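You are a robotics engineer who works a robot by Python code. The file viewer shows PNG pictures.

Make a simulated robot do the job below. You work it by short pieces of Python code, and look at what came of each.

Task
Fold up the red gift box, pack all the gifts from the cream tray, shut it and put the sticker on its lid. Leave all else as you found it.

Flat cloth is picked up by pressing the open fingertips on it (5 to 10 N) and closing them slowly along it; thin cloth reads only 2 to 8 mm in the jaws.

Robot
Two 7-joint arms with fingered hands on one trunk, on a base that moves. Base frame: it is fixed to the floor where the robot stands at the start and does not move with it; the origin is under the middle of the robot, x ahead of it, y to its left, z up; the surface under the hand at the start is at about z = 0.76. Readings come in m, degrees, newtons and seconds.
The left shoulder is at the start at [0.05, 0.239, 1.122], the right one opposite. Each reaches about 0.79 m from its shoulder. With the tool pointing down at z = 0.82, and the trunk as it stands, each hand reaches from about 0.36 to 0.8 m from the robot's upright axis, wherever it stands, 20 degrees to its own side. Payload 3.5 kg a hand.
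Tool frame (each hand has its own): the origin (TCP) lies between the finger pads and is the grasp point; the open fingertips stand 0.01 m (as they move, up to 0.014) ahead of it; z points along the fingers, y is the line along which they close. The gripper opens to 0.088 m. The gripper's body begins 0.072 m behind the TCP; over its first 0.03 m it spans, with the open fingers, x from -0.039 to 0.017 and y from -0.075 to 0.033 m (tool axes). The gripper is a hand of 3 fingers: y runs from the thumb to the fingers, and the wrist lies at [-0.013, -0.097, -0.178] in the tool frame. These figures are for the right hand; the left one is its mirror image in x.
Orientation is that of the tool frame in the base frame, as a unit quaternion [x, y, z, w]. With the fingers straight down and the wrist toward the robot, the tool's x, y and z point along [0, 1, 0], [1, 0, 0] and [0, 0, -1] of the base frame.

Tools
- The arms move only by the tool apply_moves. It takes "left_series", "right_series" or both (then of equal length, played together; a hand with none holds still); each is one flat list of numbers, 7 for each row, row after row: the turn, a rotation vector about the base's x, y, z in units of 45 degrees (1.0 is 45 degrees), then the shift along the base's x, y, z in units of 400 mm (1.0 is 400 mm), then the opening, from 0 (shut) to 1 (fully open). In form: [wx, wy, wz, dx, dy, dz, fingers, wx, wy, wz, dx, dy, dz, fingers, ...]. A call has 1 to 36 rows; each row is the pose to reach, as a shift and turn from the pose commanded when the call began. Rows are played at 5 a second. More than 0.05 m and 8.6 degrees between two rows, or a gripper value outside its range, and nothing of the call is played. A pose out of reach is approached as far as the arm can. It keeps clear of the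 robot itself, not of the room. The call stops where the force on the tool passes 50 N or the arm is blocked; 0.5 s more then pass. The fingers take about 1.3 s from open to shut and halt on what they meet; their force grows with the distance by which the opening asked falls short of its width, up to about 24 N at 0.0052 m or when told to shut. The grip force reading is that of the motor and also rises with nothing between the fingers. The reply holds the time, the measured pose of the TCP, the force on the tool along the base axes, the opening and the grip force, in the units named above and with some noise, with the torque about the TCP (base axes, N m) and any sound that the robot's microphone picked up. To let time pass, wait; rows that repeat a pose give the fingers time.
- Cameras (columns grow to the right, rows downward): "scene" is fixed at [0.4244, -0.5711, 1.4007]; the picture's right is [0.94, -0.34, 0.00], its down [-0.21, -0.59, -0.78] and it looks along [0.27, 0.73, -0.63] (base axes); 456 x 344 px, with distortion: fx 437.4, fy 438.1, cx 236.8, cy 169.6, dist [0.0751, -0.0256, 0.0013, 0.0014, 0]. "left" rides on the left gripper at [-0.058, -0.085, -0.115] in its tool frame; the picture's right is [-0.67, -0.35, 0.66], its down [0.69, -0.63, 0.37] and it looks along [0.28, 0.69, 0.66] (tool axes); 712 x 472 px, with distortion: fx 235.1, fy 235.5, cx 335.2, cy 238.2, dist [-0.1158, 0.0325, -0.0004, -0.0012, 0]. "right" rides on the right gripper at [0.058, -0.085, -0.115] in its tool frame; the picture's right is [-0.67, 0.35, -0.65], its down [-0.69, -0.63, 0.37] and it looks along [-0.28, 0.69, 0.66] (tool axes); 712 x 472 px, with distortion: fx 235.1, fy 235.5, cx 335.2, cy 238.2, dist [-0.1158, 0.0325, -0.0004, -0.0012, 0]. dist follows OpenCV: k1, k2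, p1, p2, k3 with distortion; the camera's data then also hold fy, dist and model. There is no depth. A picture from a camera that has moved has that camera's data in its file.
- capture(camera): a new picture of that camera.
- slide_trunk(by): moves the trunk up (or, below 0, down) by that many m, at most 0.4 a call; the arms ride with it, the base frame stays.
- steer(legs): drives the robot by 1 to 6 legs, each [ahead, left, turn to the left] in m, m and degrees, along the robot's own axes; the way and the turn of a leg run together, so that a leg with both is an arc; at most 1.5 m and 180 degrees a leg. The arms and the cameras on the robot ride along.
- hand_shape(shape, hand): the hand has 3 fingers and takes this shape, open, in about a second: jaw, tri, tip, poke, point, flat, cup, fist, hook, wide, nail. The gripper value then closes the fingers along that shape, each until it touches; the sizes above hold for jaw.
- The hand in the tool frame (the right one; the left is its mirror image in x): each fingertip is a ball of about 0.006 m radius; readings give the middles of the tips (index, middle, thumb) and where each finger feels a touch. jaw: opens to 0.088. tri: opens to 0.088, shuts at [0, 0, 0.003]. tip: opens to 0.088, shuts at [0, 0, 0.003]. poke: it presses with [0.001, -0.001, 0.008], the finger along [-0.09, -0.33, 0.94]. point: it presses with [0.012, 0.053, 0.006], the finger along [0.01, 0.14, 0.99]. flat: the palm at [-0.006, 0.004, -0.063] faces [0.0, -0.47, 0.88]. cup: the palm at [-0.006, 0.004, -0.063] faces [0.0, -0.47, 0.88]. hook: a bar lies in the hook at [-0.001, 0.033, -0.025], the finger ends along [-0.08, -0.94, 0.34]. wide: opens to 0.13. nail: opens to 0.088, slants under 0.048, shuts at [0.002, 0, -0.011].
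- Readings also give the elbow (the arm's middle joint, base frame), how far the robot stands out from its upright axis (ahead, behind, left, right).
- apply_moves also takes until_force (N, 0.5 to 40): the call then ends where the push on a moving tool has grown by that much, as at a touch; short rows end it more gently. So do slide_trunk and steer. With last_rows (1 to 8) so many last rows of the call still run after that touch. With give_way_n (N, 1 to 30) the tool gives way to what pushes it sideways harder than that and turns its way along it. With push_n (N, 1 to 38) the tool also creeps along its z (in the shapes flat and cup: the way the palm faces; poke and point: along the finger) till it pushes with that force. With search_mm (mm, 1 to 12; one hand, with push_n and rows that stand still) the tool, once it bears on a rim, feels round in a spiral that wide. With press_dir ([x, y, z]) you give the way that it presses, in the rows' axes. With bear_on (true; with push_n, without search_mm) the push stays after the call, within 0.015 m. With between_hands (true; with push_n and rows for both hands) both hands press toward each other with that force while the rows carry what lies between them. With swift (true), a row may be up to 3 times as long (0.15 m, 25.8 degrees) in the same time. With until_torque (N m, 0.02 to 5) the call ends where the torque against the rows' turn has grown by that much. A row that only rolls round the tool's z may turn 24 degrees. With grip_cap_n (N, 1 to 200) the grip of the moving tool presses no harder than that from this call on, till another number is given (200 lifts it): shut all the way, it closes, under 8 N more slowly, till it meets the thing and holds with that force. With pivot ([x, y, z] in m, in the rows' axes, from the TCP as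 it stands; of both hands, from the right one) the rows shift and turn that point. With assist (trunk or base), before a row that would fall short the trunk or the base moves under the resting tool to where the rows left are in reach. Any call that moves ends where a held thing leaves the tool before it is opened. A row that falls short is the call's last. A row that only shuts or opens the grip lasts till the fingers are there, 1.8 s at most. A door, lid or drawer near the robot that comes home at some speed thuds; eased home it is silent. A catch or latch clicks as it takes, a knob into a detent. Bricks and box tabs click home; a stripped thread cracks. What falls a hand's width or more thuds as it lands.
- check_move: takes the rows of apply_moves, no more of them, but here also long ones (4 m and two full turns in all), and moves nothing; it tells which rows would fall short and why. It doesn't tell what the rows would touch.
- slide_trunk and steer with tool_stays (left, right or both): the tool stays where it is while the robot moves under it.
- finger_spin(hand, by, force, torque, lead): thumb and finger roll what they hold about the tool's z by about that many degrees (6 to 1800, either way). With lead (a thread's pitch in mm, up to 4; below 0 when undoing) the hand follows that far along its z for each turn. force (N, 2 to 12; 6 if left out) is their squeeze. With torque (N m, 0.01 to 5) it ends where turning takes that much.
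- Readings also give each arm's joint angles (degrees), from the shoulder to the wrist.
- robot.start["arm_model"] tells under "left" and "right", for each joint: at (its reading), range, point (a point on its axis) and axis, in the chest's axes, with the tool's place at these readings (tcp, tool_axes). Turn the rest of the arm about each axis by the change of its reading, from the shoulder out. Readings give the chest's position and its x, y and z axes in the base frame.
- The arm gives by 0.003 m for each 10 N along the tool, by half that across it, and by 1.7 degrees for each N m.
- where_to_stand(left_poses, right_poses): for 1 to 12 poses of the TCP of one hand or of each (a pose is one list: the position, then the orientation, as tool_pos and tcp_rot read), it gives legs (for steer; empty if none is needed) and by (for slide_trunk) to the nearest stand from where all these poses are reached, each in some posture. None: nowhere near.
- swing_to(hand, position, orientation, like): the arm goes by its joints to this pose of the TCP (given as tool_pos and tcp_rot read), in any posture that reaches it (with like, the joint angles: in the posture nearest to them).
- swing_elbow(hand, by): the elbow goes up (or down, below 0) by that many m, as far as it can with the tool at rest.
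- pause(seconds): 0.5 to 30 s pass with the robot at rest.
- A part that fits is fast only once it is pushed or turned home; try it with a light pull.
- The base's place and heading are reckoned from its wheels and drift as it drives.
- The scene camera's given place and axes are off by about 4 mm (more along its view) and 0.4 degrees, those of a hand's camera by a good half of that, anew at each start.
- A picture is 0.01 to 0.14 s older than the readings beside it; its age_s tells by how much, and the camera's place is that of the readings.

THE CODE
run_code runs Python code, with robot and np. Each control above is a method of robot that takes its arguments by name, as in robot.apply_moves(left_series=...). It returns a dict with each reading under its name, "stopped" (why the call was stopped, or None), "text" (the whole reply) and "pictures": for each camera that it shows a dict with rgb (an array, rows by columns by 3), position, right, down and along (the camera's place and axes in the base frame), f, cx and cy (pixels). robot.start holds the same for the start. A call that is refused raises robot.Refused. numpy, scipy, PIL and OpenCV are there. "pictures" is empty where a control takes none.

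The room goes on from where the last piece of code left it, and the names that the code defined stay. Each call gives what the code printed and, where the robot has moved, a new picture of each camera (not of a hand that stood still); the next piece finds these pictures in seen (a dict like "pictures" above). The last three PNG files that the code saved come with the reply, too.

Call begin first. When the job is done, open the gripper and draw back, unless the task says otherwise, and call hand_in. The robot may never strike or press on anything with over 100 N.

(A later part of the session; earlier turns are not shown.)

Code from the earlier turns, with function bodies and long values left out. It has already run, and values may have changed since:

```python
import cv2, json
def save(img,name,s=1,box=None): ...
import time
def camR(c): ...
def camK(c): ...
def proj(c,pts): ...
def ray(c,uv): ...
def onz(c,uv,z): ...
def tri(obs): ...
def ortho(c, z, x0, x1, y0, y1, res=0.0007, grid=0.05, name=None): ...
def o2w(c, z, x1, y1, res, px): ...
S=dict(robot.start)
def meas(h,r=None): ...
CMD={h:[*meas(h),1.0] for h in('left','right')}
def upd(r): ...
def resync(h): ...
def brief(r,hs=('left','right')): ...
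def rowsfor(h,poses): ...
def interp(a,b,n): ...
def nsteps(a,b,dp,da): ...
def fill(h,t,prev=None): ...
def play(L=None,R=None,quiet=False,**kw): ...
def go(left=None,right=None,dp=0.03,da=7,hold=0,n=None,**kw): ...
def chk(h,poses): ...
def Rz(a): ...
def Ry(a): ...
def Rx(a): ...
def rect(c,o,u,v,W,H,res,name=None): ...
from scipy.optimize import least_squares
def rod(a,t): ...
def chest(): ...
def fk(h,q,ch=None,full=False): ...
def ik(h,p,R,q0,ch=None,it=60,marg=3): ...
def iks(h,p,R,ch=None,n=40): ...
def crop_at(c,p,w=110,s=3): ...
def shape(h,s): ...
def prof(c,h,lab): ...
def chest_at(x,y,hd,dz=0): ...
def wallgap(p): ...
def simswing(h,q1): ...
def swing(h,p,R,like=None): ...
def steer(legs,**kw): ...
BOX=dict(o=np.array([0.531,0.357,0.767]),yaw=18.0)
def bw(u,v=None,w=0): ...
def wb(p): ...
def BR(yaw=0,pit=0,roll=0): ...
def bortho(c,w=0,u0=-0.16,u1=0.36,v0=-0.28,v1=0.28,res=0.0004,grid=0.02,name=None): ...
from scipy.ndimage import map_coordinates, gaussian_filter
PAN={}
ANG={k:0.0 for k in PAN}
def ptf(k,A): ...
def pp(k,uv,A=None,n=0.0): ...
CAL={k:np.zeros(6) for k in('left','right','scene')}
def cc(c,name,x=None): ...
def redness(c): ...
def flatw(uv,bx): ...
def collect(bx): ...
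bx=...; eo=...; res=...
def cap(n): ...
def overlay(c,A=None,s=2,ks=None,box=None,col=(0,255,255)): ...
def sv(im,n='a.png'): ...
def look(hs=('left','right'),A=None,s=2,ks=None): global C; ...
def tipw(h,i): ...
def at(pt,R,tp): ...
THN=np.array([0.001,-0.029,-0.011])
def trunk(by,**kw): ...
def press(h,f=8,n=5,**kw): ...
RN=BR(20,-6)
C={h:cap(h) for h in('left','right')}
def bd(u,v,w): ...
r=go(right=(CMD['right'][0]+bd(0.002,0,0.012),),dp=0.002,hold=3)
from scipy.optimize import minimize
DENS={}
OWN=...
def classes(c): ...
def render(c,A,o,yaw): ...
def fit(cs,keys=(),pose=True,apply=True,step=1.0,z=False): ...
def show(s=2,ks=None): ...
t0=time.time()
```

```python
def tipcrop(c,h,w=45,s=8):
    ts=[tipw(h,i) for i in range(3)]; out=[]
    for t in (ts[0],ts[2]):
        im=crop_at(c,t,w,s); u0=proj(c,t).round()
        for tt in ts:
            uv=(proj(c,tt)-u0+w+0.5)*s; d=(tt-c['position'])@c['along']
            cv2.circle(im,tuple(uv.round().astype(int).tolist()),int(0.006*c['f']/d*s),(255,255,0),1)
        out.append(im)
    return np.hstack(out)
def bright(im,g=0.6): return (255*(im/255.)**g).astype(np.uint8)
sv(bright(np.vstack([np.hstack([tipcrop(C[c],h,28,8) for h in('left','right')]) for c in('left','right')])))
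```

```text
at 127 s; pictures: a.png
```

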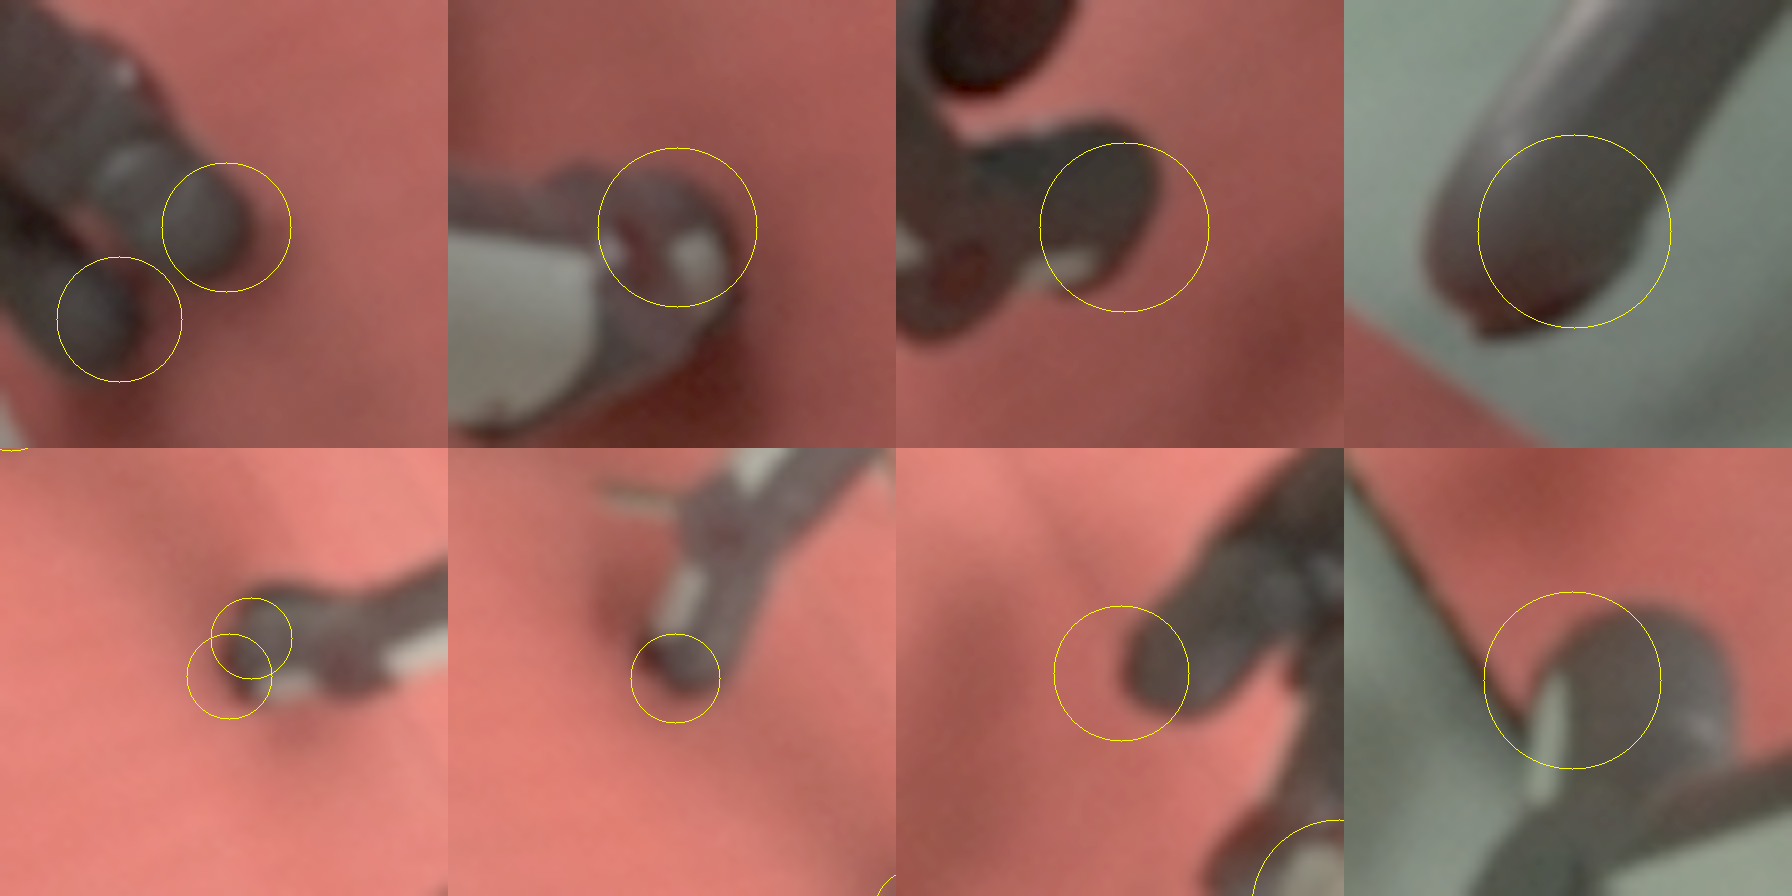

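```python
bx[2]=0.7672
obs=collect(bx); G={}
for o in obs: G.setdefault(o[0],[]).append(o)
sol=least_squares(lambda x:np.r_[res(x),(x[2]-0.7632)/0.0001],np.r_[bx,CAL['left'],CAL['right'],eo],x_scale='jac')
print(np.sqrt(np.mean(sol.fun[:len(obs)]**2)),sol.x[:17].round(4))
CAL['left']=sol.x[5:11]; CAL['right']=sol.x[11:17]
BOX['o'][2]=0.7632
C={h:cap(h) for h in('left','right')}; fit(list(C.values()),z=True)
sv(bright(np.vstack([np.hstack([tipcrop(C[c],h,28,6) for h in('left','right')]) for c in('left','right')])))
```

```text
0.43903438121007216 [ 5.31100e-01  3.59400e-01  7.63300e-01  1.83237e+01  1.00720e+00
  9.00000e-04  1.60000e-03 -1.40000e-03  6.70000e-03  1.30000e-03
  4.10000e-03  1.00000e-04 -5.00000e-04  2.20000e-03 -1.10000e-03
 -2.70000e-03  7.70000e-03]
fit [0.5367 0.363  0.764 ] 20.18 {} gain 333
at 127 s; pictures: a.png
```

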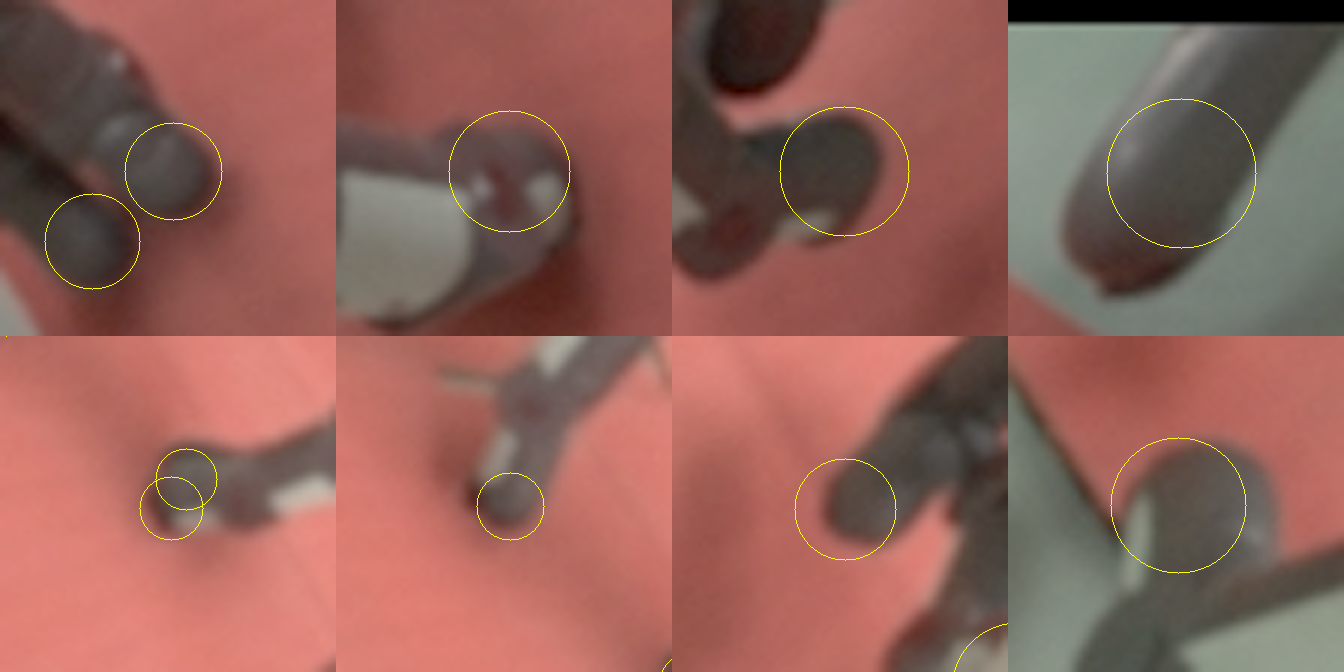

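```python
BOX['o'][2]=0.7635
press('left',16,quiet=True)
RN=BR(10,-4)
go(right=(at(bw(-0.155,-0.025,0.015),RN,THN),RN,0.5),quiet=True)
r=go(right=(at(bw(-0.152,-0.025,-0.005),RN,THN),),dp=0.003,until_force=2)
print(wb(tipw('right',2)))
r=go(right=(CMD['right'][0]+bd(0.012,0,0),),dp=0.001,push_n=3,press_dir=[0,0,-1])
brief(r,['left']);print(wb(tipw('right',2)),S['right_fingertips'])
c1=cap('right')
for i in range(3):
    r=go(right=(CMD['right'][0]+bd(0.000,0,0.004),),dp=0.001,push_n=5,press_dir=[float(x) for x in bd(1,0,0)])
    print(wb(tipw('right',2)),S['right_fingertips'])
    if wb(tipw('right',2))[0]>-0.13: break
C={h:cap(h) for h in('left','right')}
sv(bright(np.hstack([crop_at(c1,tipw('right',2),70,4),crop_at(C['right'],tipw('right',2),70,4),crop_at(C['left'],tipw('right',2),70,4)])))
```

```text
t=131.3 stop=stopped in row 6 (right hand): the force on the tool changed by as much as was asked; the commanded pose now lies on the row's line, as far along as the tool got
 r p=[0.4285, 0.3011, 0.758] F=[0.7, -1.2, 0.5] M=[-0.06, 0.04, 0.01] op=0.0435 gf=0.0 elb=[0.5118, 0.0086, 0.9704]
  left_touch: [-, [0.0068, 0.0233, 0.0096], [-0.0011, -0.0265, 0.0093]] | right_touch: [-, -, [-0.0024, -0.0243, -0.0038]] | right joints allow a turn about the tool's z of: [20.0, -80.0] | stopped in row 6 (right hand): the force on the tool changed by as much as was asked; the commanded pose now lies on the row's line, as far along as the tool got
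[-0.15224913 -0.02656705  0.00364038]
t=134.2 stop=None
 r p=[0.4373, 0.3042, 0.7575] F=[-7.5, -5.3, 0.7] M=[0.02, 0.0, 0.01] op=0.044 gf=0.0 elb=[0.5121, 0.0038, 0.9683]
  left_touch: [[-0.0081, 0.0243, 0.0104], -, [-0.0045, -0.0273, 0.0101]] | right_touch: [-, -, [-0.0025, -0.0257, -0.0052]] | right joints allow a turn about the tool's z of: [20.0, -80.0]
t=134.2 stop=None
 l p=[0.533, 0.4101, 0.7732] F=[3.6, 2.1, 17.7] M=[0.09, 0.14, -0.1] op=0.0351 gf=0.1 elb=[0.1896, 0.4965, 0.9882]
  left_touch: [[-0.0081, 0.0243, 0.0104], -, [-0.0045, -0.0273, 0.0101]] | right_touch: [-, -, [-0.0025, -0.0257, -0.0052]] | right joints allow a turn about the tool's z of: [20.0, -80.0]
[-0.1421165  -0.02650723  0.00327708] [[0.0006, 0.0275, -0.0102], [-0.0075, -0.0029, -0.0392], [-0.0004, -0.0283, -0.0113]]
t=135.5 stop=None
 r p=[0.4356, 0.3039, 0.7613] F=[-5.5, -3.6, -0.7] M=[0.06, -0.02, -0.01] op=0.0433 gf=0.0 elb=[0.5145, 0.0064, 0.9686]
  left_touch: [[-0.0081, 0.0247, 0.0099], [0.0061, 0.0231, 0.0103], [-0.004, -0.0268, 0.0098]] | right_touch: [-, -, [-0.0019, -0.0246, -0.0045]] | right joints allow a turn about the tool's z of: [20.0, -80.0]
[-0.1419671  -0.02550332  0.00779253] [[0.0006, 0.0275, -0.0102], [-0.0075, -0.0029, -0.0392], [-0.0001, -0.0263, -0.0119]]
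t=136.8 stop=None
 r p=[0.4362, 0.3055, 0.7656] F=[-1.9, -0.3, -0.3] M=[0.0, -0.01, -0.02] op=0.0433 gf=0.1 elb=[0.5162, 0.0058, 0.9716]
  left_touch: [[-0.0078, 0.0254, 0.0102], [0.0067, 0.0231, 0.01], [-0.004, -0.0284, 0.01]] | right_touch: [-, -, [-0.003, -0.0235, -0.0047]] | right joints allow a turn about the tool's z of: [20.0, -80.0]
[-0.14228156 -0.02382717  0.01187392] [[0.0006, 0.0275, -0.0102], [-0.0075, -0.0029, -0.0392], [0.0005, -0.0276, -0.0119]]
t=138.2 stop=None
 r p=[0.4416, 0.3058, 0.7693] F=[0.0, 1.1, 0.5] M=[0.02, -0.02, 0.0] op=0.0433 gf=0.1 elb=[0.516, 0.0035, 0.9749]
  left_touch: [[-0.0087, 0.0249, 0.01], [0.0073, 0.0232, 0.01], [-0.0032, -0.0278, 0.0099]] | right joints allow a turn about the tool's z of: [20.0, -210.0]
[-0.13824364 -0.02592403  0.01606114] [[0.0006, 0.0275, -0.0102], [-0.0075, -0.0029, -0.0392], [0.0002, -0.0288, -0.0124]]
at 138 s; pictures: scene, right, a.png
```

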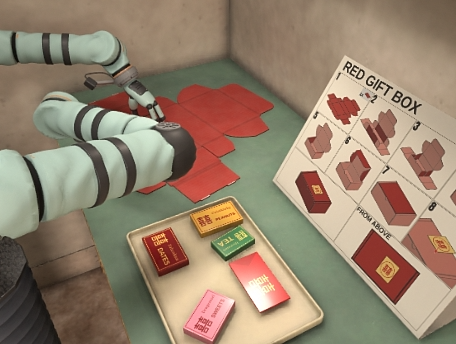

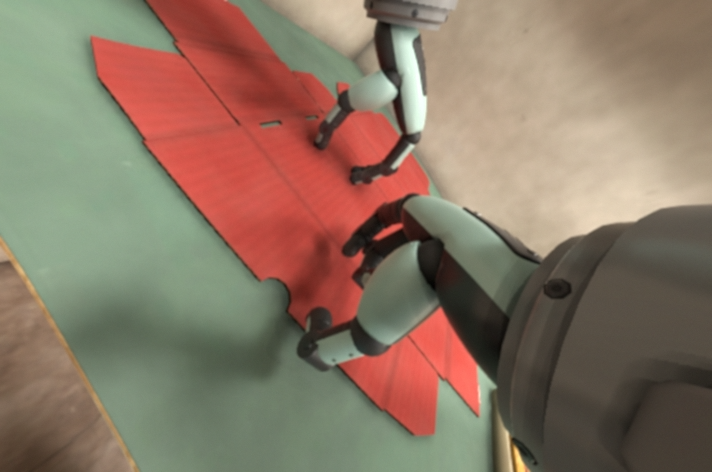

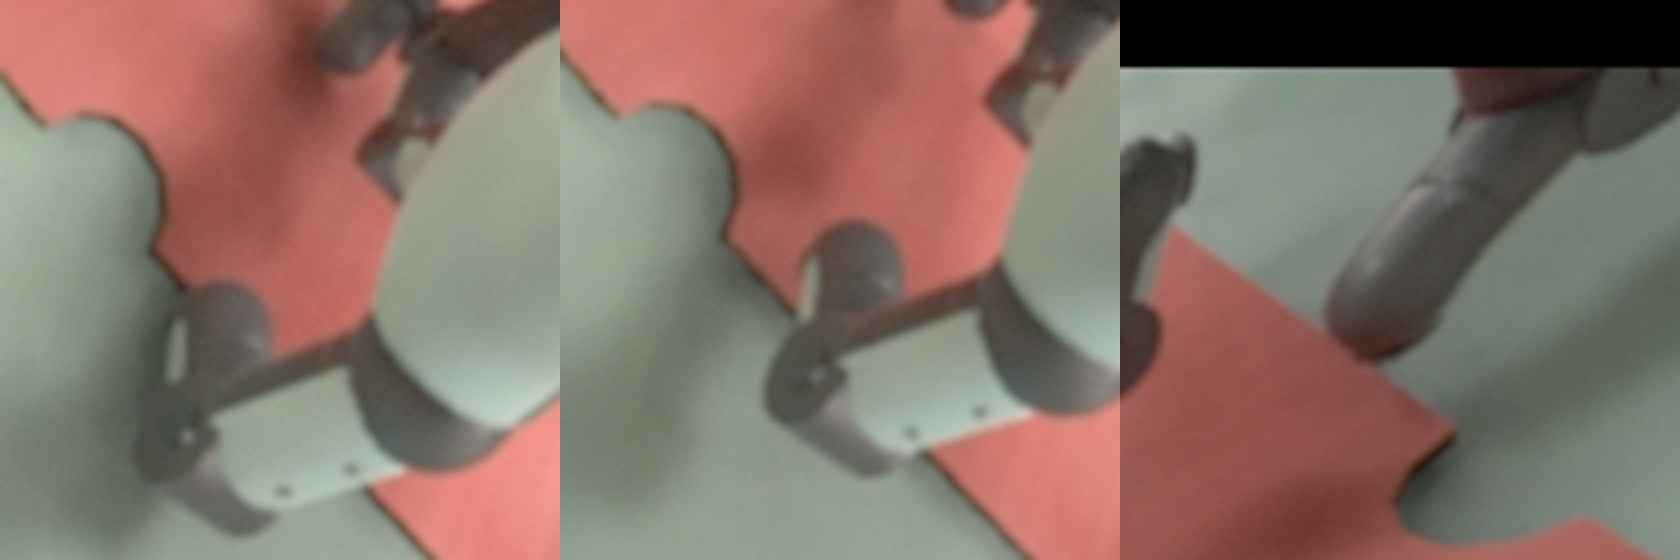

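```python
fit(list(C.values()))
NT=np.array([-0.0025,-0.0245,-0.005])
go(right=(at(bw(-0.150,-0.03,0.008),RN,NT),RN,0.5),quiet=True)
r=go(right=(at(bw(-0.148,-0.03,-0.008),RN,NT),),dp=0.003,until_force=1.5,quiet=True)
r=go(right=(CMD['right'][0]+bd(0.012,0,0.0005),),dp=0.001,until_force=5)
p0=CMD['right'][0].copy(); print(wb(p0+RN.apply(NT)))
ps=[]
for a in np.arange(1,31,1.5):
    rr=0.072-0.002*min(a/6,1)-0.003*a/30
    ps.append((p0+bd(0.072-rr*np.cos(np.radians(a)),0,rr*np.sin(np.radians(a))),RN,0.5))
for i in range(0,20,5):
    play(R=ps[i:i+5])
C={h:cap(h) for h in('left','right')}
ANG['F']=25; fit(list(C.values()),['F']); sv(np.hstack([overlay(C[h],s=1.3) for h in C]))
```

```text
fit [0.5389 0.3644 0.7635] 21.17 {} gain 2706
t=140.7 stop=stopped in row 6 (right hand): the force on the tool changed by as much as was asked; the commanded pose now lies on the row's line, as far along as the tool got
 r p=[0.4308, 0.2977, 0.7586] F=[1.0, -0.1, 0.4] M=[0.05, -0.03, -0.02] op=0.0437 gf=0.0 elb=[0.514, 0.0046, 0.9688]
  left_touch: [-, [0.008, 0.0218, 0.0103], [-0.0026, -0.0276, 0.0106]] | right joints allow a turn about the tool's z of: [20.0, -80.0] | stopped in row 6 (right hand): the force on the tool changed by as much as was asked; the commanded pose now lies on the row's line, as far along as the tool got
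t=143.8 stop=stopped in row 13 (right hand): the force on the tool changed by as much as was asked; the commanded pose now lies on the row's line, as far along as the tool got
 r p=[0.4387, 0.3011, 0.7577] F=[-3.7, -0.9, 0.7] M=[0.01, -0.02, 0.0] op=0.0433 gf=0.1 elb=[0.515, 0.0033, 0.9689]
  left_touch: [[-0.0077, 0.0241, 0.0102], [0.0067, 0.0221, 0.0099], [-0.0031, -0.0275, 0.009]] | right_touch: [-, -, [-0.0012, -0.0257, -0.0048]] | right joints allow a turn about the tool's z of: [20.0, -80.0] | stopped in row 13 (right hand): the force on the tool changed by as much as was asked; the commanded pose now lies on the row's line, as far along as the tool got
[-0.14038987 -0.02922272 -0.00252121]
t=145.3 stop=None
 r p=[0.4407, 0.302, 0.7655] F=[-5.5, -3.3, -1.1] M=[0.07, -0.06, -0.01] op=0.0442 gf=0.2 elb=[0.5166, 0.0042, 0.971]
  left_touch: [[-0.0082, 0.0244, 0.01], [0.0061, 0.0223, 0.0102], [-0.0038, -0.0267, 0.0096]] | right_touch: [-, -, [-0.0025, -0.0259, -0.0043]] | right joints allow a turn about the tool's z of: [20.0, -320.0]
t=146.8 stop=None
 r p=[0.4462, 0.3037, 0.7738] F=[0.7, -0.2, -0.3] M=[0.0, 0.02, 0.01] op=0.0439 gf=0.1 elb=[0.5144, 0.0023, 0.9788]
  left_touch: [[-0.0088, 0.0258, 0.0102], [0.0066, 0.0226, 0.0096], [-0.003, -0.027, 0.0107]] | right joints allow a turn about the tool's z of: [20.0, -210.0]
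t=148.2 stop=None
 r p=[0.4493, 0.3039, 0.7836] F=[0.3, 0.8, -0.3] M=[0.02, -0.03, -0.01] op=0.0439 gf=0.0 elb=[0.5192, 0.0025, 0.9824]
  left_touch: [[-0.0078, 0.0248, 0.01], -, [-0.0018, -0.0272, 0.0102]] | right joints allow a turn about the tool's z of: [20.0, -320.0]
t=149.8 stop=None
 r p=[0.4538, 0.3066, 0.7898] F=[-0.5, 0.3, -0.7] M=[-0.02, 0.0, 0.01] op=0.0439 gf=0.0 elb=[0.5212, 0.0017, 0.9893]
  left_touch: [[-0.0079, 0.0257, 0.0095], -, [-0.003, -0.0268, 0.0099]] | right joints allow a turn about the tool's z of: [20.0, -320.0]
fit [0.5411 0.3657 0.7635] 21.94 {'F': -0.5} gain 30898
at 150 s; pictures: scene, right, a.png
```

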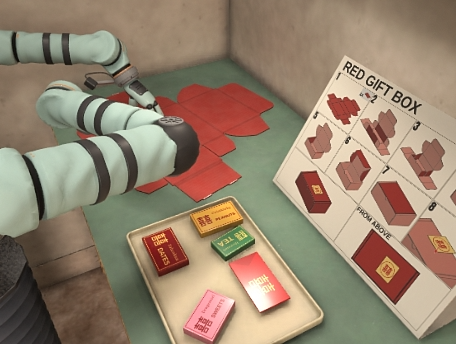

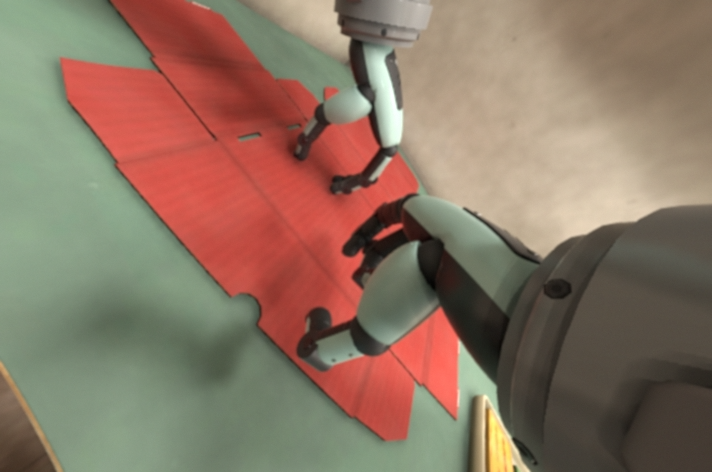

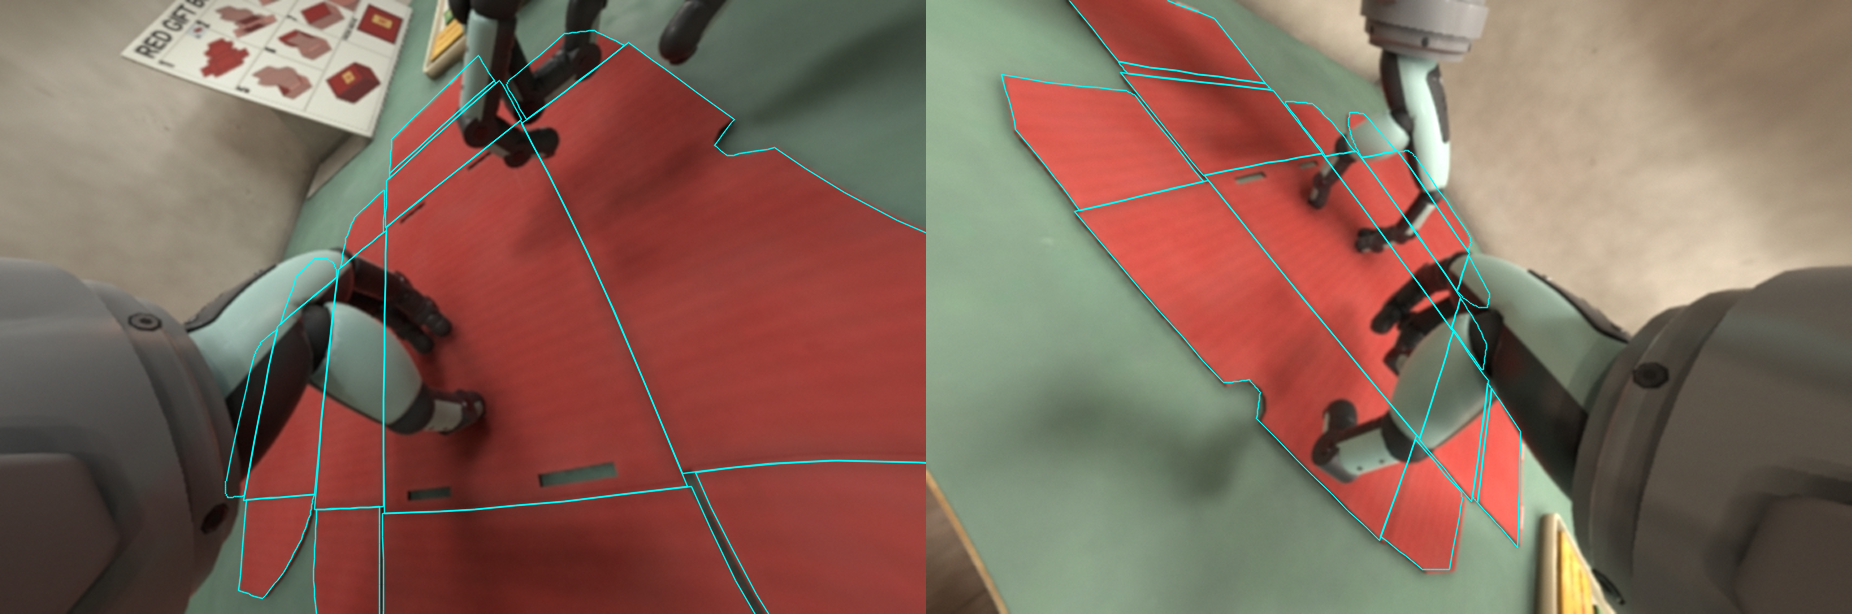

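```python
ANG['F']=0
go(left=(CMD['left'][0]+[0,0,0.08],),right=(bw(-0.06,-0.12,0.10),BR(25)),quiet=True)
shape('right','jaw')
steer([[-0.117,0.056,-3]])
C={h:cap(h) for h in('left','right')}
fit(list(C.values()))
a=ortho(C['left'],0.7605,0.25,0.55,-0.05,0.7,0.0005);b=ortho(C['right'],0.7605,0.25,0.55,-0.05,0.7,0.0005)
sv(np.vstack([a,b]))
```

```text
t=154.6 stop=None
 l p=[0.4257, 0.3709, 0.8476] F=[-0.5, -0.2, 0.6] M=[-0.03, -0.01, -0.05] op=0.0354 gf=0.0 elb=[0.0814, 0.4866, 1.0291]
 r p=[0.4125, 0.1918, 0.8633] F=[-0.6, 0.1, -1.1] M=[0.01, 0.01, 0.03] op=0.0824 gf=0.0 elb=[0.4188, -0.1658, 1.0375]
[-0.098, 0.0036, 30.1] gap 0.15771249680000002
fit [0.5422 0.3644 0.7635] 21.89 {} gain 209
at 155 s; pictures: scene, right, left, a.png
```

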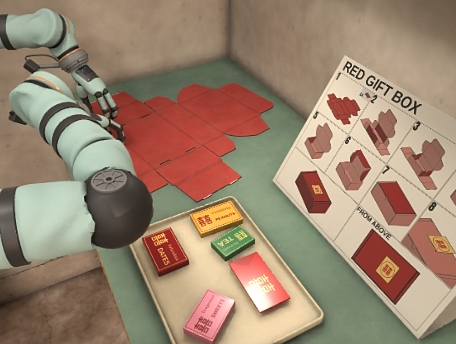

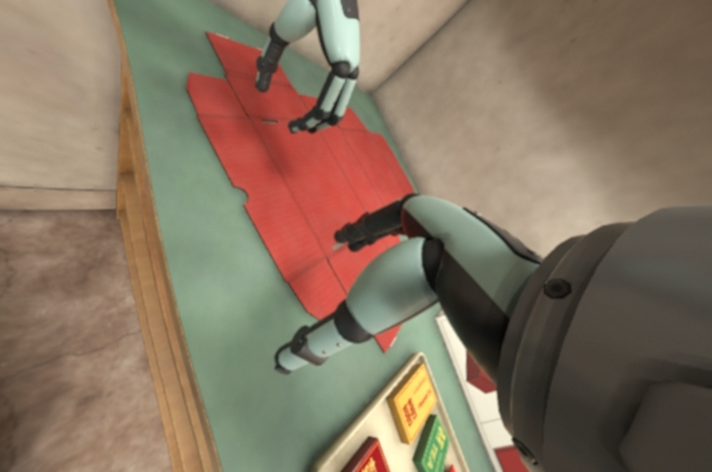

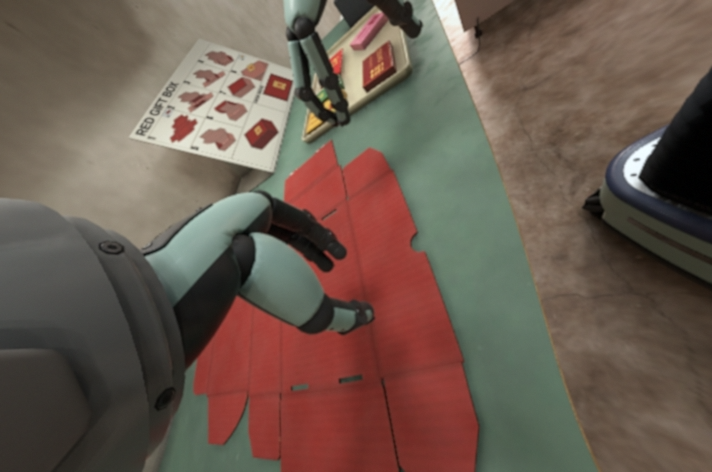

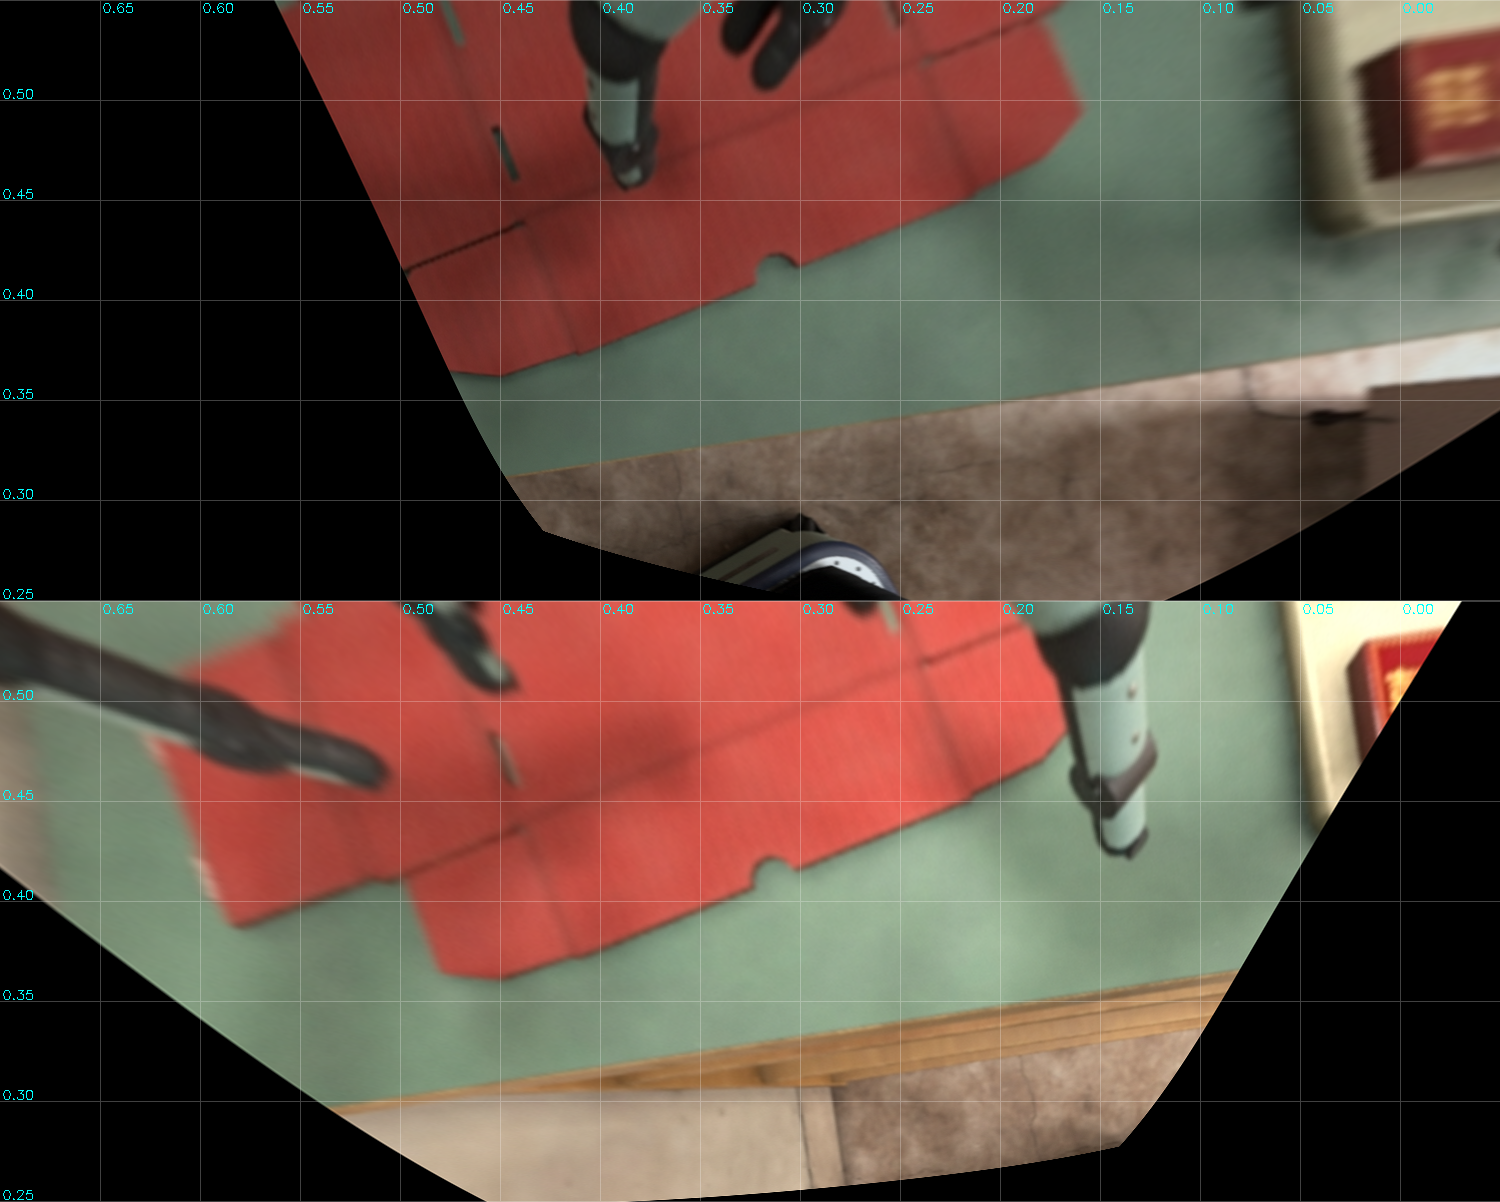

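```python
TH=8.6; EDGE=0.3755
def tw(X,Y,z=0.7635): return Rz(TH).apply([X,Y,z])
def wt(p): return Rz(-TH).apply(np.array(p,float))
go(left=(bw(-0.015,0.065,0.03),BR(-30),0.4),right=(bw(-0.015,-0.065,0.03),BR(40),0.4),hold=1)
go(left=(bw(-0.015,0.065,0.011),),right=(bw(-0.015,-0.065,0.011),),quiet=True)
play(L=[tuple(CMD['left'])]*5,R=[tuple(CMD['right'])]*5,push_n=6)
def carry(o1,yaw1,hs=('left','right'),dp=0.008,da=1.5,**kw):
    o0,y0=BOX['o'].copy(),BOX['yaw']; n=int(max(np.linalg.norm(o1-o0)/dp,abs(yaw1-y0)/da))+1
    X={}
    for h in hs:
        p,Q,o=CMD[h]; X[h]=[]
        for i in range(1,n+1):
            s=i/n; Z=Rz((yaw1-y0)*s); X[h].append((o0+(o1-o0)*s+Z.apply(p-o0),Z*Q,o))
    r=play(X.get('left'),X.get('right'),**kw)
    BOX['o']=np.array(o1,float); BOX['yaw']=yaw1
    return r
carry(tw(0.50,0.279),13,push_n=6)
C={h:cap(h) for h in('left','right')}; fit(list(C.values())); print(wt(BOX['o'])); sv(np.hstack([overlay(C[h],s=1.3) for h in C]))
```

```text
t=157.3 stop=None
 l p=[0.5042, 0.4186, 0.7923] F=[0.2, -0.5, -0.6] M=[0.01, 0.0, 0.0] op=0.0354 gf=0.0 elb=[0.1216, 0.4476, 1.0219]
 r p=[0.555, 0.2998, 0.7918] F=[-0.1, 0.6, 0.1] M=[0.01, 0.04, 0.0] op=0.0352 gf=0.0 elb=[0.3987, -0.0571, 0.9855]
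  left joints allow a turn about the tool's z of: [20.0, -80.0] | right joints allow a turn about the tool's z of: [80.0, -30.0]
t=159.4 stop=None
 l p=[0.502, 0.4195, 0.7733] F=[1.0, 0.7, 7.4] M=[-0.01, -0.18, -0.01] op=0.0342 gf=0.0 elb=[0.1231, 0.4396, 1.0038]
 r p=[0.5537, 0.3011, 0.7721] F=[0.8, -0.7, 6.4] M=[-0.15, 0.08, 0.01] op=0.0337 gf=0.1 elb=[0.3932, -0.0486, 0.9741]
  left_touch: [[-0.0083, 0.0249, 0.0105], [0.0082, 0.0232, 0.0098], -] | right_touch: [-, -, [0.0024, -0.0261, 0.0101]] | left joints allow a turn about the tool's z of: [20.0, -80.0] | right joints allow a turn about the tool's z of: [80.0, -30.0]
t=162.3 stop=None
 l p=[0.4226, 0.4108, 0.7727] F=[2.9, 0.3, 5.3] M=[0.07, 0.14, -0.02] op=0.0331 gf=0.2 elb=[0.0546, 0.5083, 1.0153]
 r p=[0.4566, 0.2864, 0.7742] F=[1.1, -0.3, 6.5] M=[-0.01, -0.04, -0.02] op=0.0379 gf=0.1 elb=[0.4006, -0.0882, 0.9636]
  left_touch: [-, -, [-0.0024, -0.0247, 0.0101]] | right_touch: [-, [-0.0069, 0.0241, 0.0109], [0.0025, -0.0303, 0.0099]] | left joints allow a turn about the tool's z of: [50.0, -130.0] | right joints allow a turn about the tool's z of: [90.0, -90.0]
fit [0.5366 0.3639 0.7635] 21.97 {} gain 244782
[0.58499727 0.27957113 0.7635    ]
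at 162 s; pictures: scene, right, left, a.png
```

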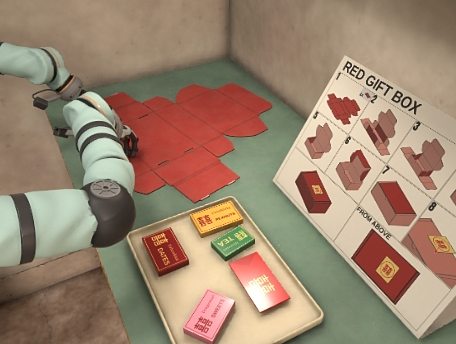

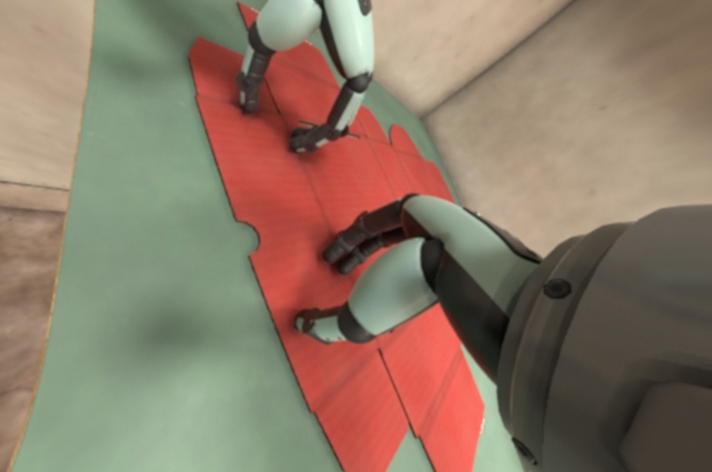

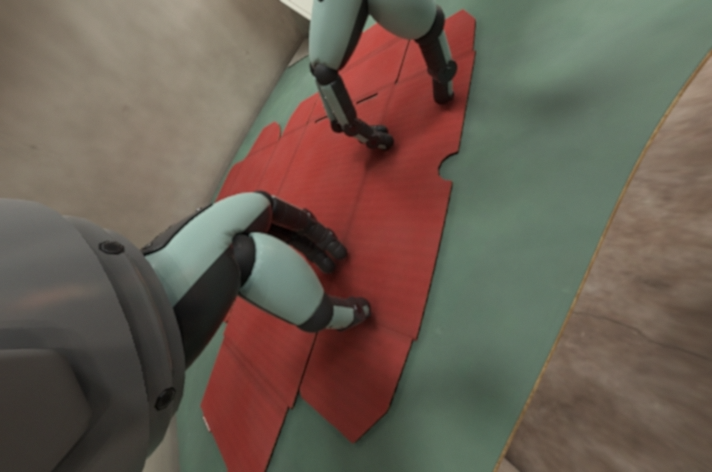

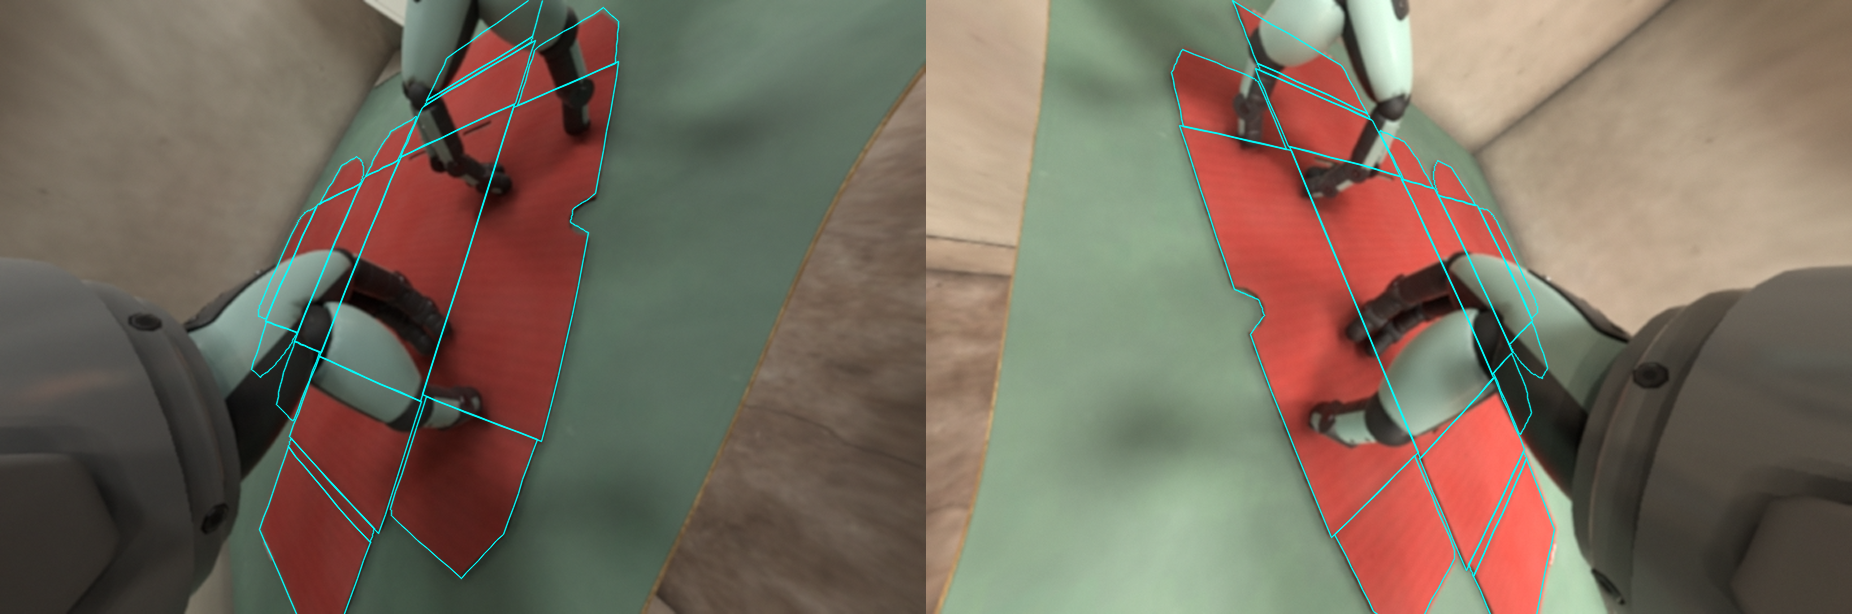

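```python
def handmodel(h,sh,o):
    sp=[]
    def add(nm,p,r): sp.append((nm,np.array(p,float)/1000,r/1000))
    def chain(nm,pts,rs):
        for a,b,ra,rb in zip(pts[:-1],pts[1:],rs[:-1],rs[1:]):
            n=int(np.linalg.norm(np.array(a)-b)/5)+1
            for t in np.linspace(0,1,n+1)[1:]: add(nm,np.array(a)+t*(np.array(b)-a),ra+t*(rb-ra))
    for x in(-17,0): chain('palm',[(x,-58,-107),(x,-30,-98),(x,0,-88),(x*0.7,22,-77)],[20,20,18,12])
    add('flange',(-13,-62,-128),38); add('flange',(-13,-80,-150),42); add('wrist',(-13,-97,-178),50); add('cam',(58,-85,-115),22); add('cam',(35,-80,-125),16)
    def li(tab): return [tuple(np.interp(o,[t[0] for t in tab],[t[1][j][k] for t in tab]) for k in range(2)) for j in range(3)]
    curl=[(27,-27),(1,-27),(-3,-39)]
    if sh in('jaw','tri','tip'):
        f=li([(0,[(32,-28),(18,-6),(6,3)]),(0.4,[(45,-31),(37,-7),(23.5,3.5)]),(1,[(55,-37),(56,-12),(50,3)])])
        t=li([(0,[(-37,-45),(-18,-15),(-7,2)]),(0.4,[(-40,-45),(-34,-17),(-25,2)]),(1,[(-40,-45),(-49,-17),(-52,1)])])
        I=[(5,)+p for p in f]; M=[(-9,)+p for p in (curl if sh=='tip' else f)]; T=[(0,)+p for p in t]
    elif sh=='nail':
        f=li([(0,[(33,-32),(22,-14),(6,-11)]),(0.5,[(45,-39),(42,-17),(28,-11)]),(1,[(55,-37),(56,-12),(50,3)])])
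        t=li([(0,[(-42,-46),(-28,-17),(-7,-11)]),(0.5,[(-44,-47),(-47,-18),(-29,-11)]),(1,[(-40,-45),(-49,-17),(-52,1)])])
        I=[(2,)+p for p in f]; M=[(-8,)+p for p in curl]; T=[(0,)+p for p in t]
    elif sh=='wide':
        I=[(5,60,-46),(5,72,-27),(5,70,-12)];M=[(-9,65,-51),(-9,75,-28),(-9,71,-11)];T=[(0,-40,-46),(0,-58,-24),(0,-72,-13)]
    elif sh=='flat':
        I=[(9,58,-44),(9,72,-29),(9,80,-20)];M=[(-9,65,-46),(-9,82,-29),(-9,88,-15)];T=[(20,0,-60),(35,22,-46),(45,43,-39)]
    elif sh=='point':
        I=[(10,44,-38),(11,50,-16),(11,52,0)];M=[(-8,26,-27),(-8,-2,-27),(-8,-6,-43)];T=[(8,-10,-45),(13,12,-30),(16,28,-23)]
    elif sh=='poke':
        I=[(4,14,-33),(2,7,-10),(1,2,3)];M=[(-8,32,-27),(-8,6,-22),(-7,-3,-37)];T=[(3,-36,-44),(7,-12,-24),(9,1,-31)]
    chain('index',[(9,22,-70)]+I,[8,7.5,6.5,5.5]); chain('middle',[(-10,27,-72)]+M,[8,7.5,6.5,5.5]); chain('thumb',[(3,-28,-82)]+T,[13,10,7.5,6.5])
    Pm=np.array([s[1] for s in sp]); 
    if h=='left': Pm[:,0]*=-1
    return np.array([s[0] for s in sp]),Pm,np.array([s[2] for s in sp])
def hw(h,pose,sh=None):
    nm,Pm,r=handmodel(h,sh or S[h+'_shape'],pose[2]); return nm,pose[0]+pose[1].apply(Pm),r
def polyd(q,poly):
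    a=poly; b=np.roll(poly,-1,0); d=b-a; t=np.clip(((q[:,None]-a)*d).sum(-1)/(d*d).sum(-1),0,1)
    dist=np.linalg.norm(q[:,None]-(a+t[...,None]*d),axis=-1).min(1)
    cr=((a[:,1]>q[:,None,1])!=(b[:,1]>q[:,None,1]))&(q[:,None,0]<a[:,0]+(q[:,None,1]-a[:,1])*d[:,0]/np.where(d[:,1]==0,1e-9,d[:,1]))
    return np.where(cr.sum(1)%2==1,0,dist)
def clear(h,pose,A=None,sh=None,lim=0.008,other=None,osh=None):
    nm,W,r=hw(h,pose,sh); q=wb(W)+[0,0,0.0015]; out={}
    for k in PAN:
        R,t=ptf(k,ANG if A is None else A); l=(q-t)@R
        d=np.hypot(polyd(l[:,:2],np.array(PAN[k][3])/1000),l[:,2])-r-0.0015
        for n in set(nm[d<lim]): out[k+':'+n]=round(d[nm==n].min()*1000)
    d=W[:,2]-r-0.7605
    for n in set(nm[d<lim]): out['table:'+n]=round(d[nm==n].min()*1000)
    d=0.615-wt(W)[:,1]-r
    if d.min()<0.02: out['WALL']=round(d.min()*1000)
    if other is not None:
        n2,W2,r2=hw('left' if h=='right' else 'right',other,osh); D=np.linalg.norm(W[:,None]-W2,axis=-1)-r[:,None]-r2; i,j=np.unravel_index(D.argmin(),D.shape)
        if D.min()<0.03: out['other:'+nm[i]+'-'+n2[j]]=round(D.min()*1000)
    return {str(k):v for k,v in out.items()}
FLT={'right':np.array([-0.009,0.088,-0.015]),'left':np.array([0.009,0.088,-0.015])}
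THJ=np.array([0,-0.051,0.001])
RL=BR(-35,20); PL=(at(bw(0.03,0.0,0.006),RL,FLT['left']),RL,1.0)
RR=BR(10,-6); PR=(at(bw(-0.148,-0.03,0.003),RR,THJ),RR,1.0)
print(clear('left',PL,sh='flat',other=PR),clear('right',PR))
go(left=(CMD['left'][0]+[0,0,0.05],),right=(CMD['right'][0]+[0,0,0.04],),quiet=True)
shape('left','flat')
chk('left',[(PL[0]+[0,0,0.02],RL)]);chk('right',[(PR[0]+[0,0,0.02],RR)]);
```

```text
{'base:index': 8, 'base:middle': 1, 'table:middle': 3, 'other:thumb-index': -2} {'base:index': 6, 'base:middle': 6, 'F:thumb': 1, 'table:thumb': -1}
every row is in reach
left fingertips at the last pose, as now bent (base frame): [[0.552, 0.36, 0.792], [0.563, 0.376, 0.784], [0.521, 0.336, 0.823]]
every row is in reach
right fingertips at the last pose, as now bent (base frame): [[0.47, 0.323, 0.787], [0.479, 0.31, 0.787], [0.433, 0.294, 0.782]]
at 165 s; pictures: scene, right, left
```

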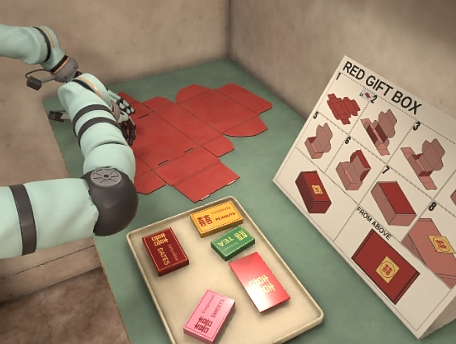

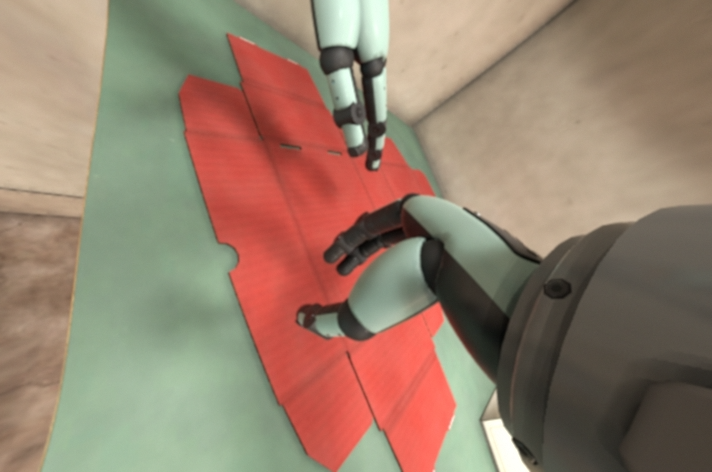

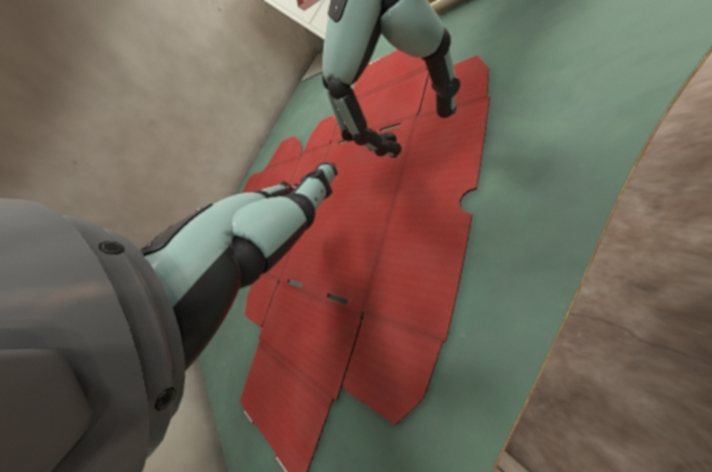

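```python
RL=BR(-60,15); PL=(at(bw(0.035,0.025,0.006),RL,FLT['left']),RL,1.0)
RR=BR(0,-6); PR=(at(bw(-0.151,-0.028,0.003),RR,THJ),RR,1.0)
print(clear('left',PL,sh='flat',other=PR),clear('left',PL,sh='flat',other=(PR[0]+bd(0.03,0,0.05),RR,1)))
go(right=(PR[0]+[0,0,0.03],RR,1.0),quiet=True)
go(left=(PL[0]+[0,0,0.012],RL),hold=1)
go(left=(PL[0]+[0,0,-0.01],RL),dp=0.003,until_force=2,quiet=True)
press('left',10,n=7,press_dir=[0,0,-1]); print(S['left_fingertips'])
r=go(right=(PR[0]+[0,0,-0.008],),dp=0.003,until_force=2.5); print(wb(tipw('right',2)),S['right_fingertips'])
```

```text
{'base:index': 7, 'base:middle': 1, 'table:middle': 3} {'base:index': 7, 'base:middle': 1, 'table:middle': 3}
  !! off left [-0.0112 -0.0042  0.0046] 5.0
t=167.7 stop=None
 l p=[0.473, 0.4437, 0.7944] F=[-0.2, 0.8, 0.0] M=[0.01, -0.04, -0.02] op=0.0 gf=0.1 elb=[0.1598, 0.3888, 1.0222]
  left hand out of reach, approached as far as the arm can: row 4 (row 4: the arm is stretched; short by 0.018 m and 5.0 degrees) | left joints allow a turn about the tool's z of: [0.0, -110.0]
  !! off left [-0.0121 -0.0055  0.0215] 4.4
t=169.5 stop=None
 l p=[0.4716, 0.4412, 0.7829] F=[-0.3, 0.5, -0.4] M=[0.01, -0.05, -0.02] op=0.0 gf=0.1 elb=[0.1618, 0.3764, 1.0223]
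  left hand out of reach, approached as far as the arm can: row 3 (row 3: the arm is stretched; short by 0.0 m and 0.0 degrees) | left joints allow a turn about the tool's z of: [0.0, 0.0]
[[-0.0093, 0.0808, -0.0204], [0.0085, 0.0885, -0.0158], [-0.0325, 0.0478, -0.0397]]
t=172.2 stop=stopped in row 11 (right hand): the force on the tool changed by as much as was asked; the commanded pose now lies on the row's line, as far along as the tool got
 r p=[0.4529, 0.2989, 0.771] F=[0.3, 0.2, 0.7] M=[-0.03, 0.05, -0.01] op=0.0828 gf=0.1 elb=[0.3851, -0.0447, 0.9553]
  right_touch: [-, -, [0.0003, -0.0507, 0.007]] | right joints allow a turn about the tool's z of: [80.0, -130.0] | stopped in row 11 (right hand): the force on the tool changed by as much as was asked; the commanded pose now lies on the row's line, as far along as the tool got
[-0.15340398 -0.02858107  0.00141332] [[0.0047, 0.0487, 0.0022], [-0.0104, 0.0492, 0.0041], [0.0002, -0.0518, 0.0009]]
at 172 s; pictures: scene, right, left
```

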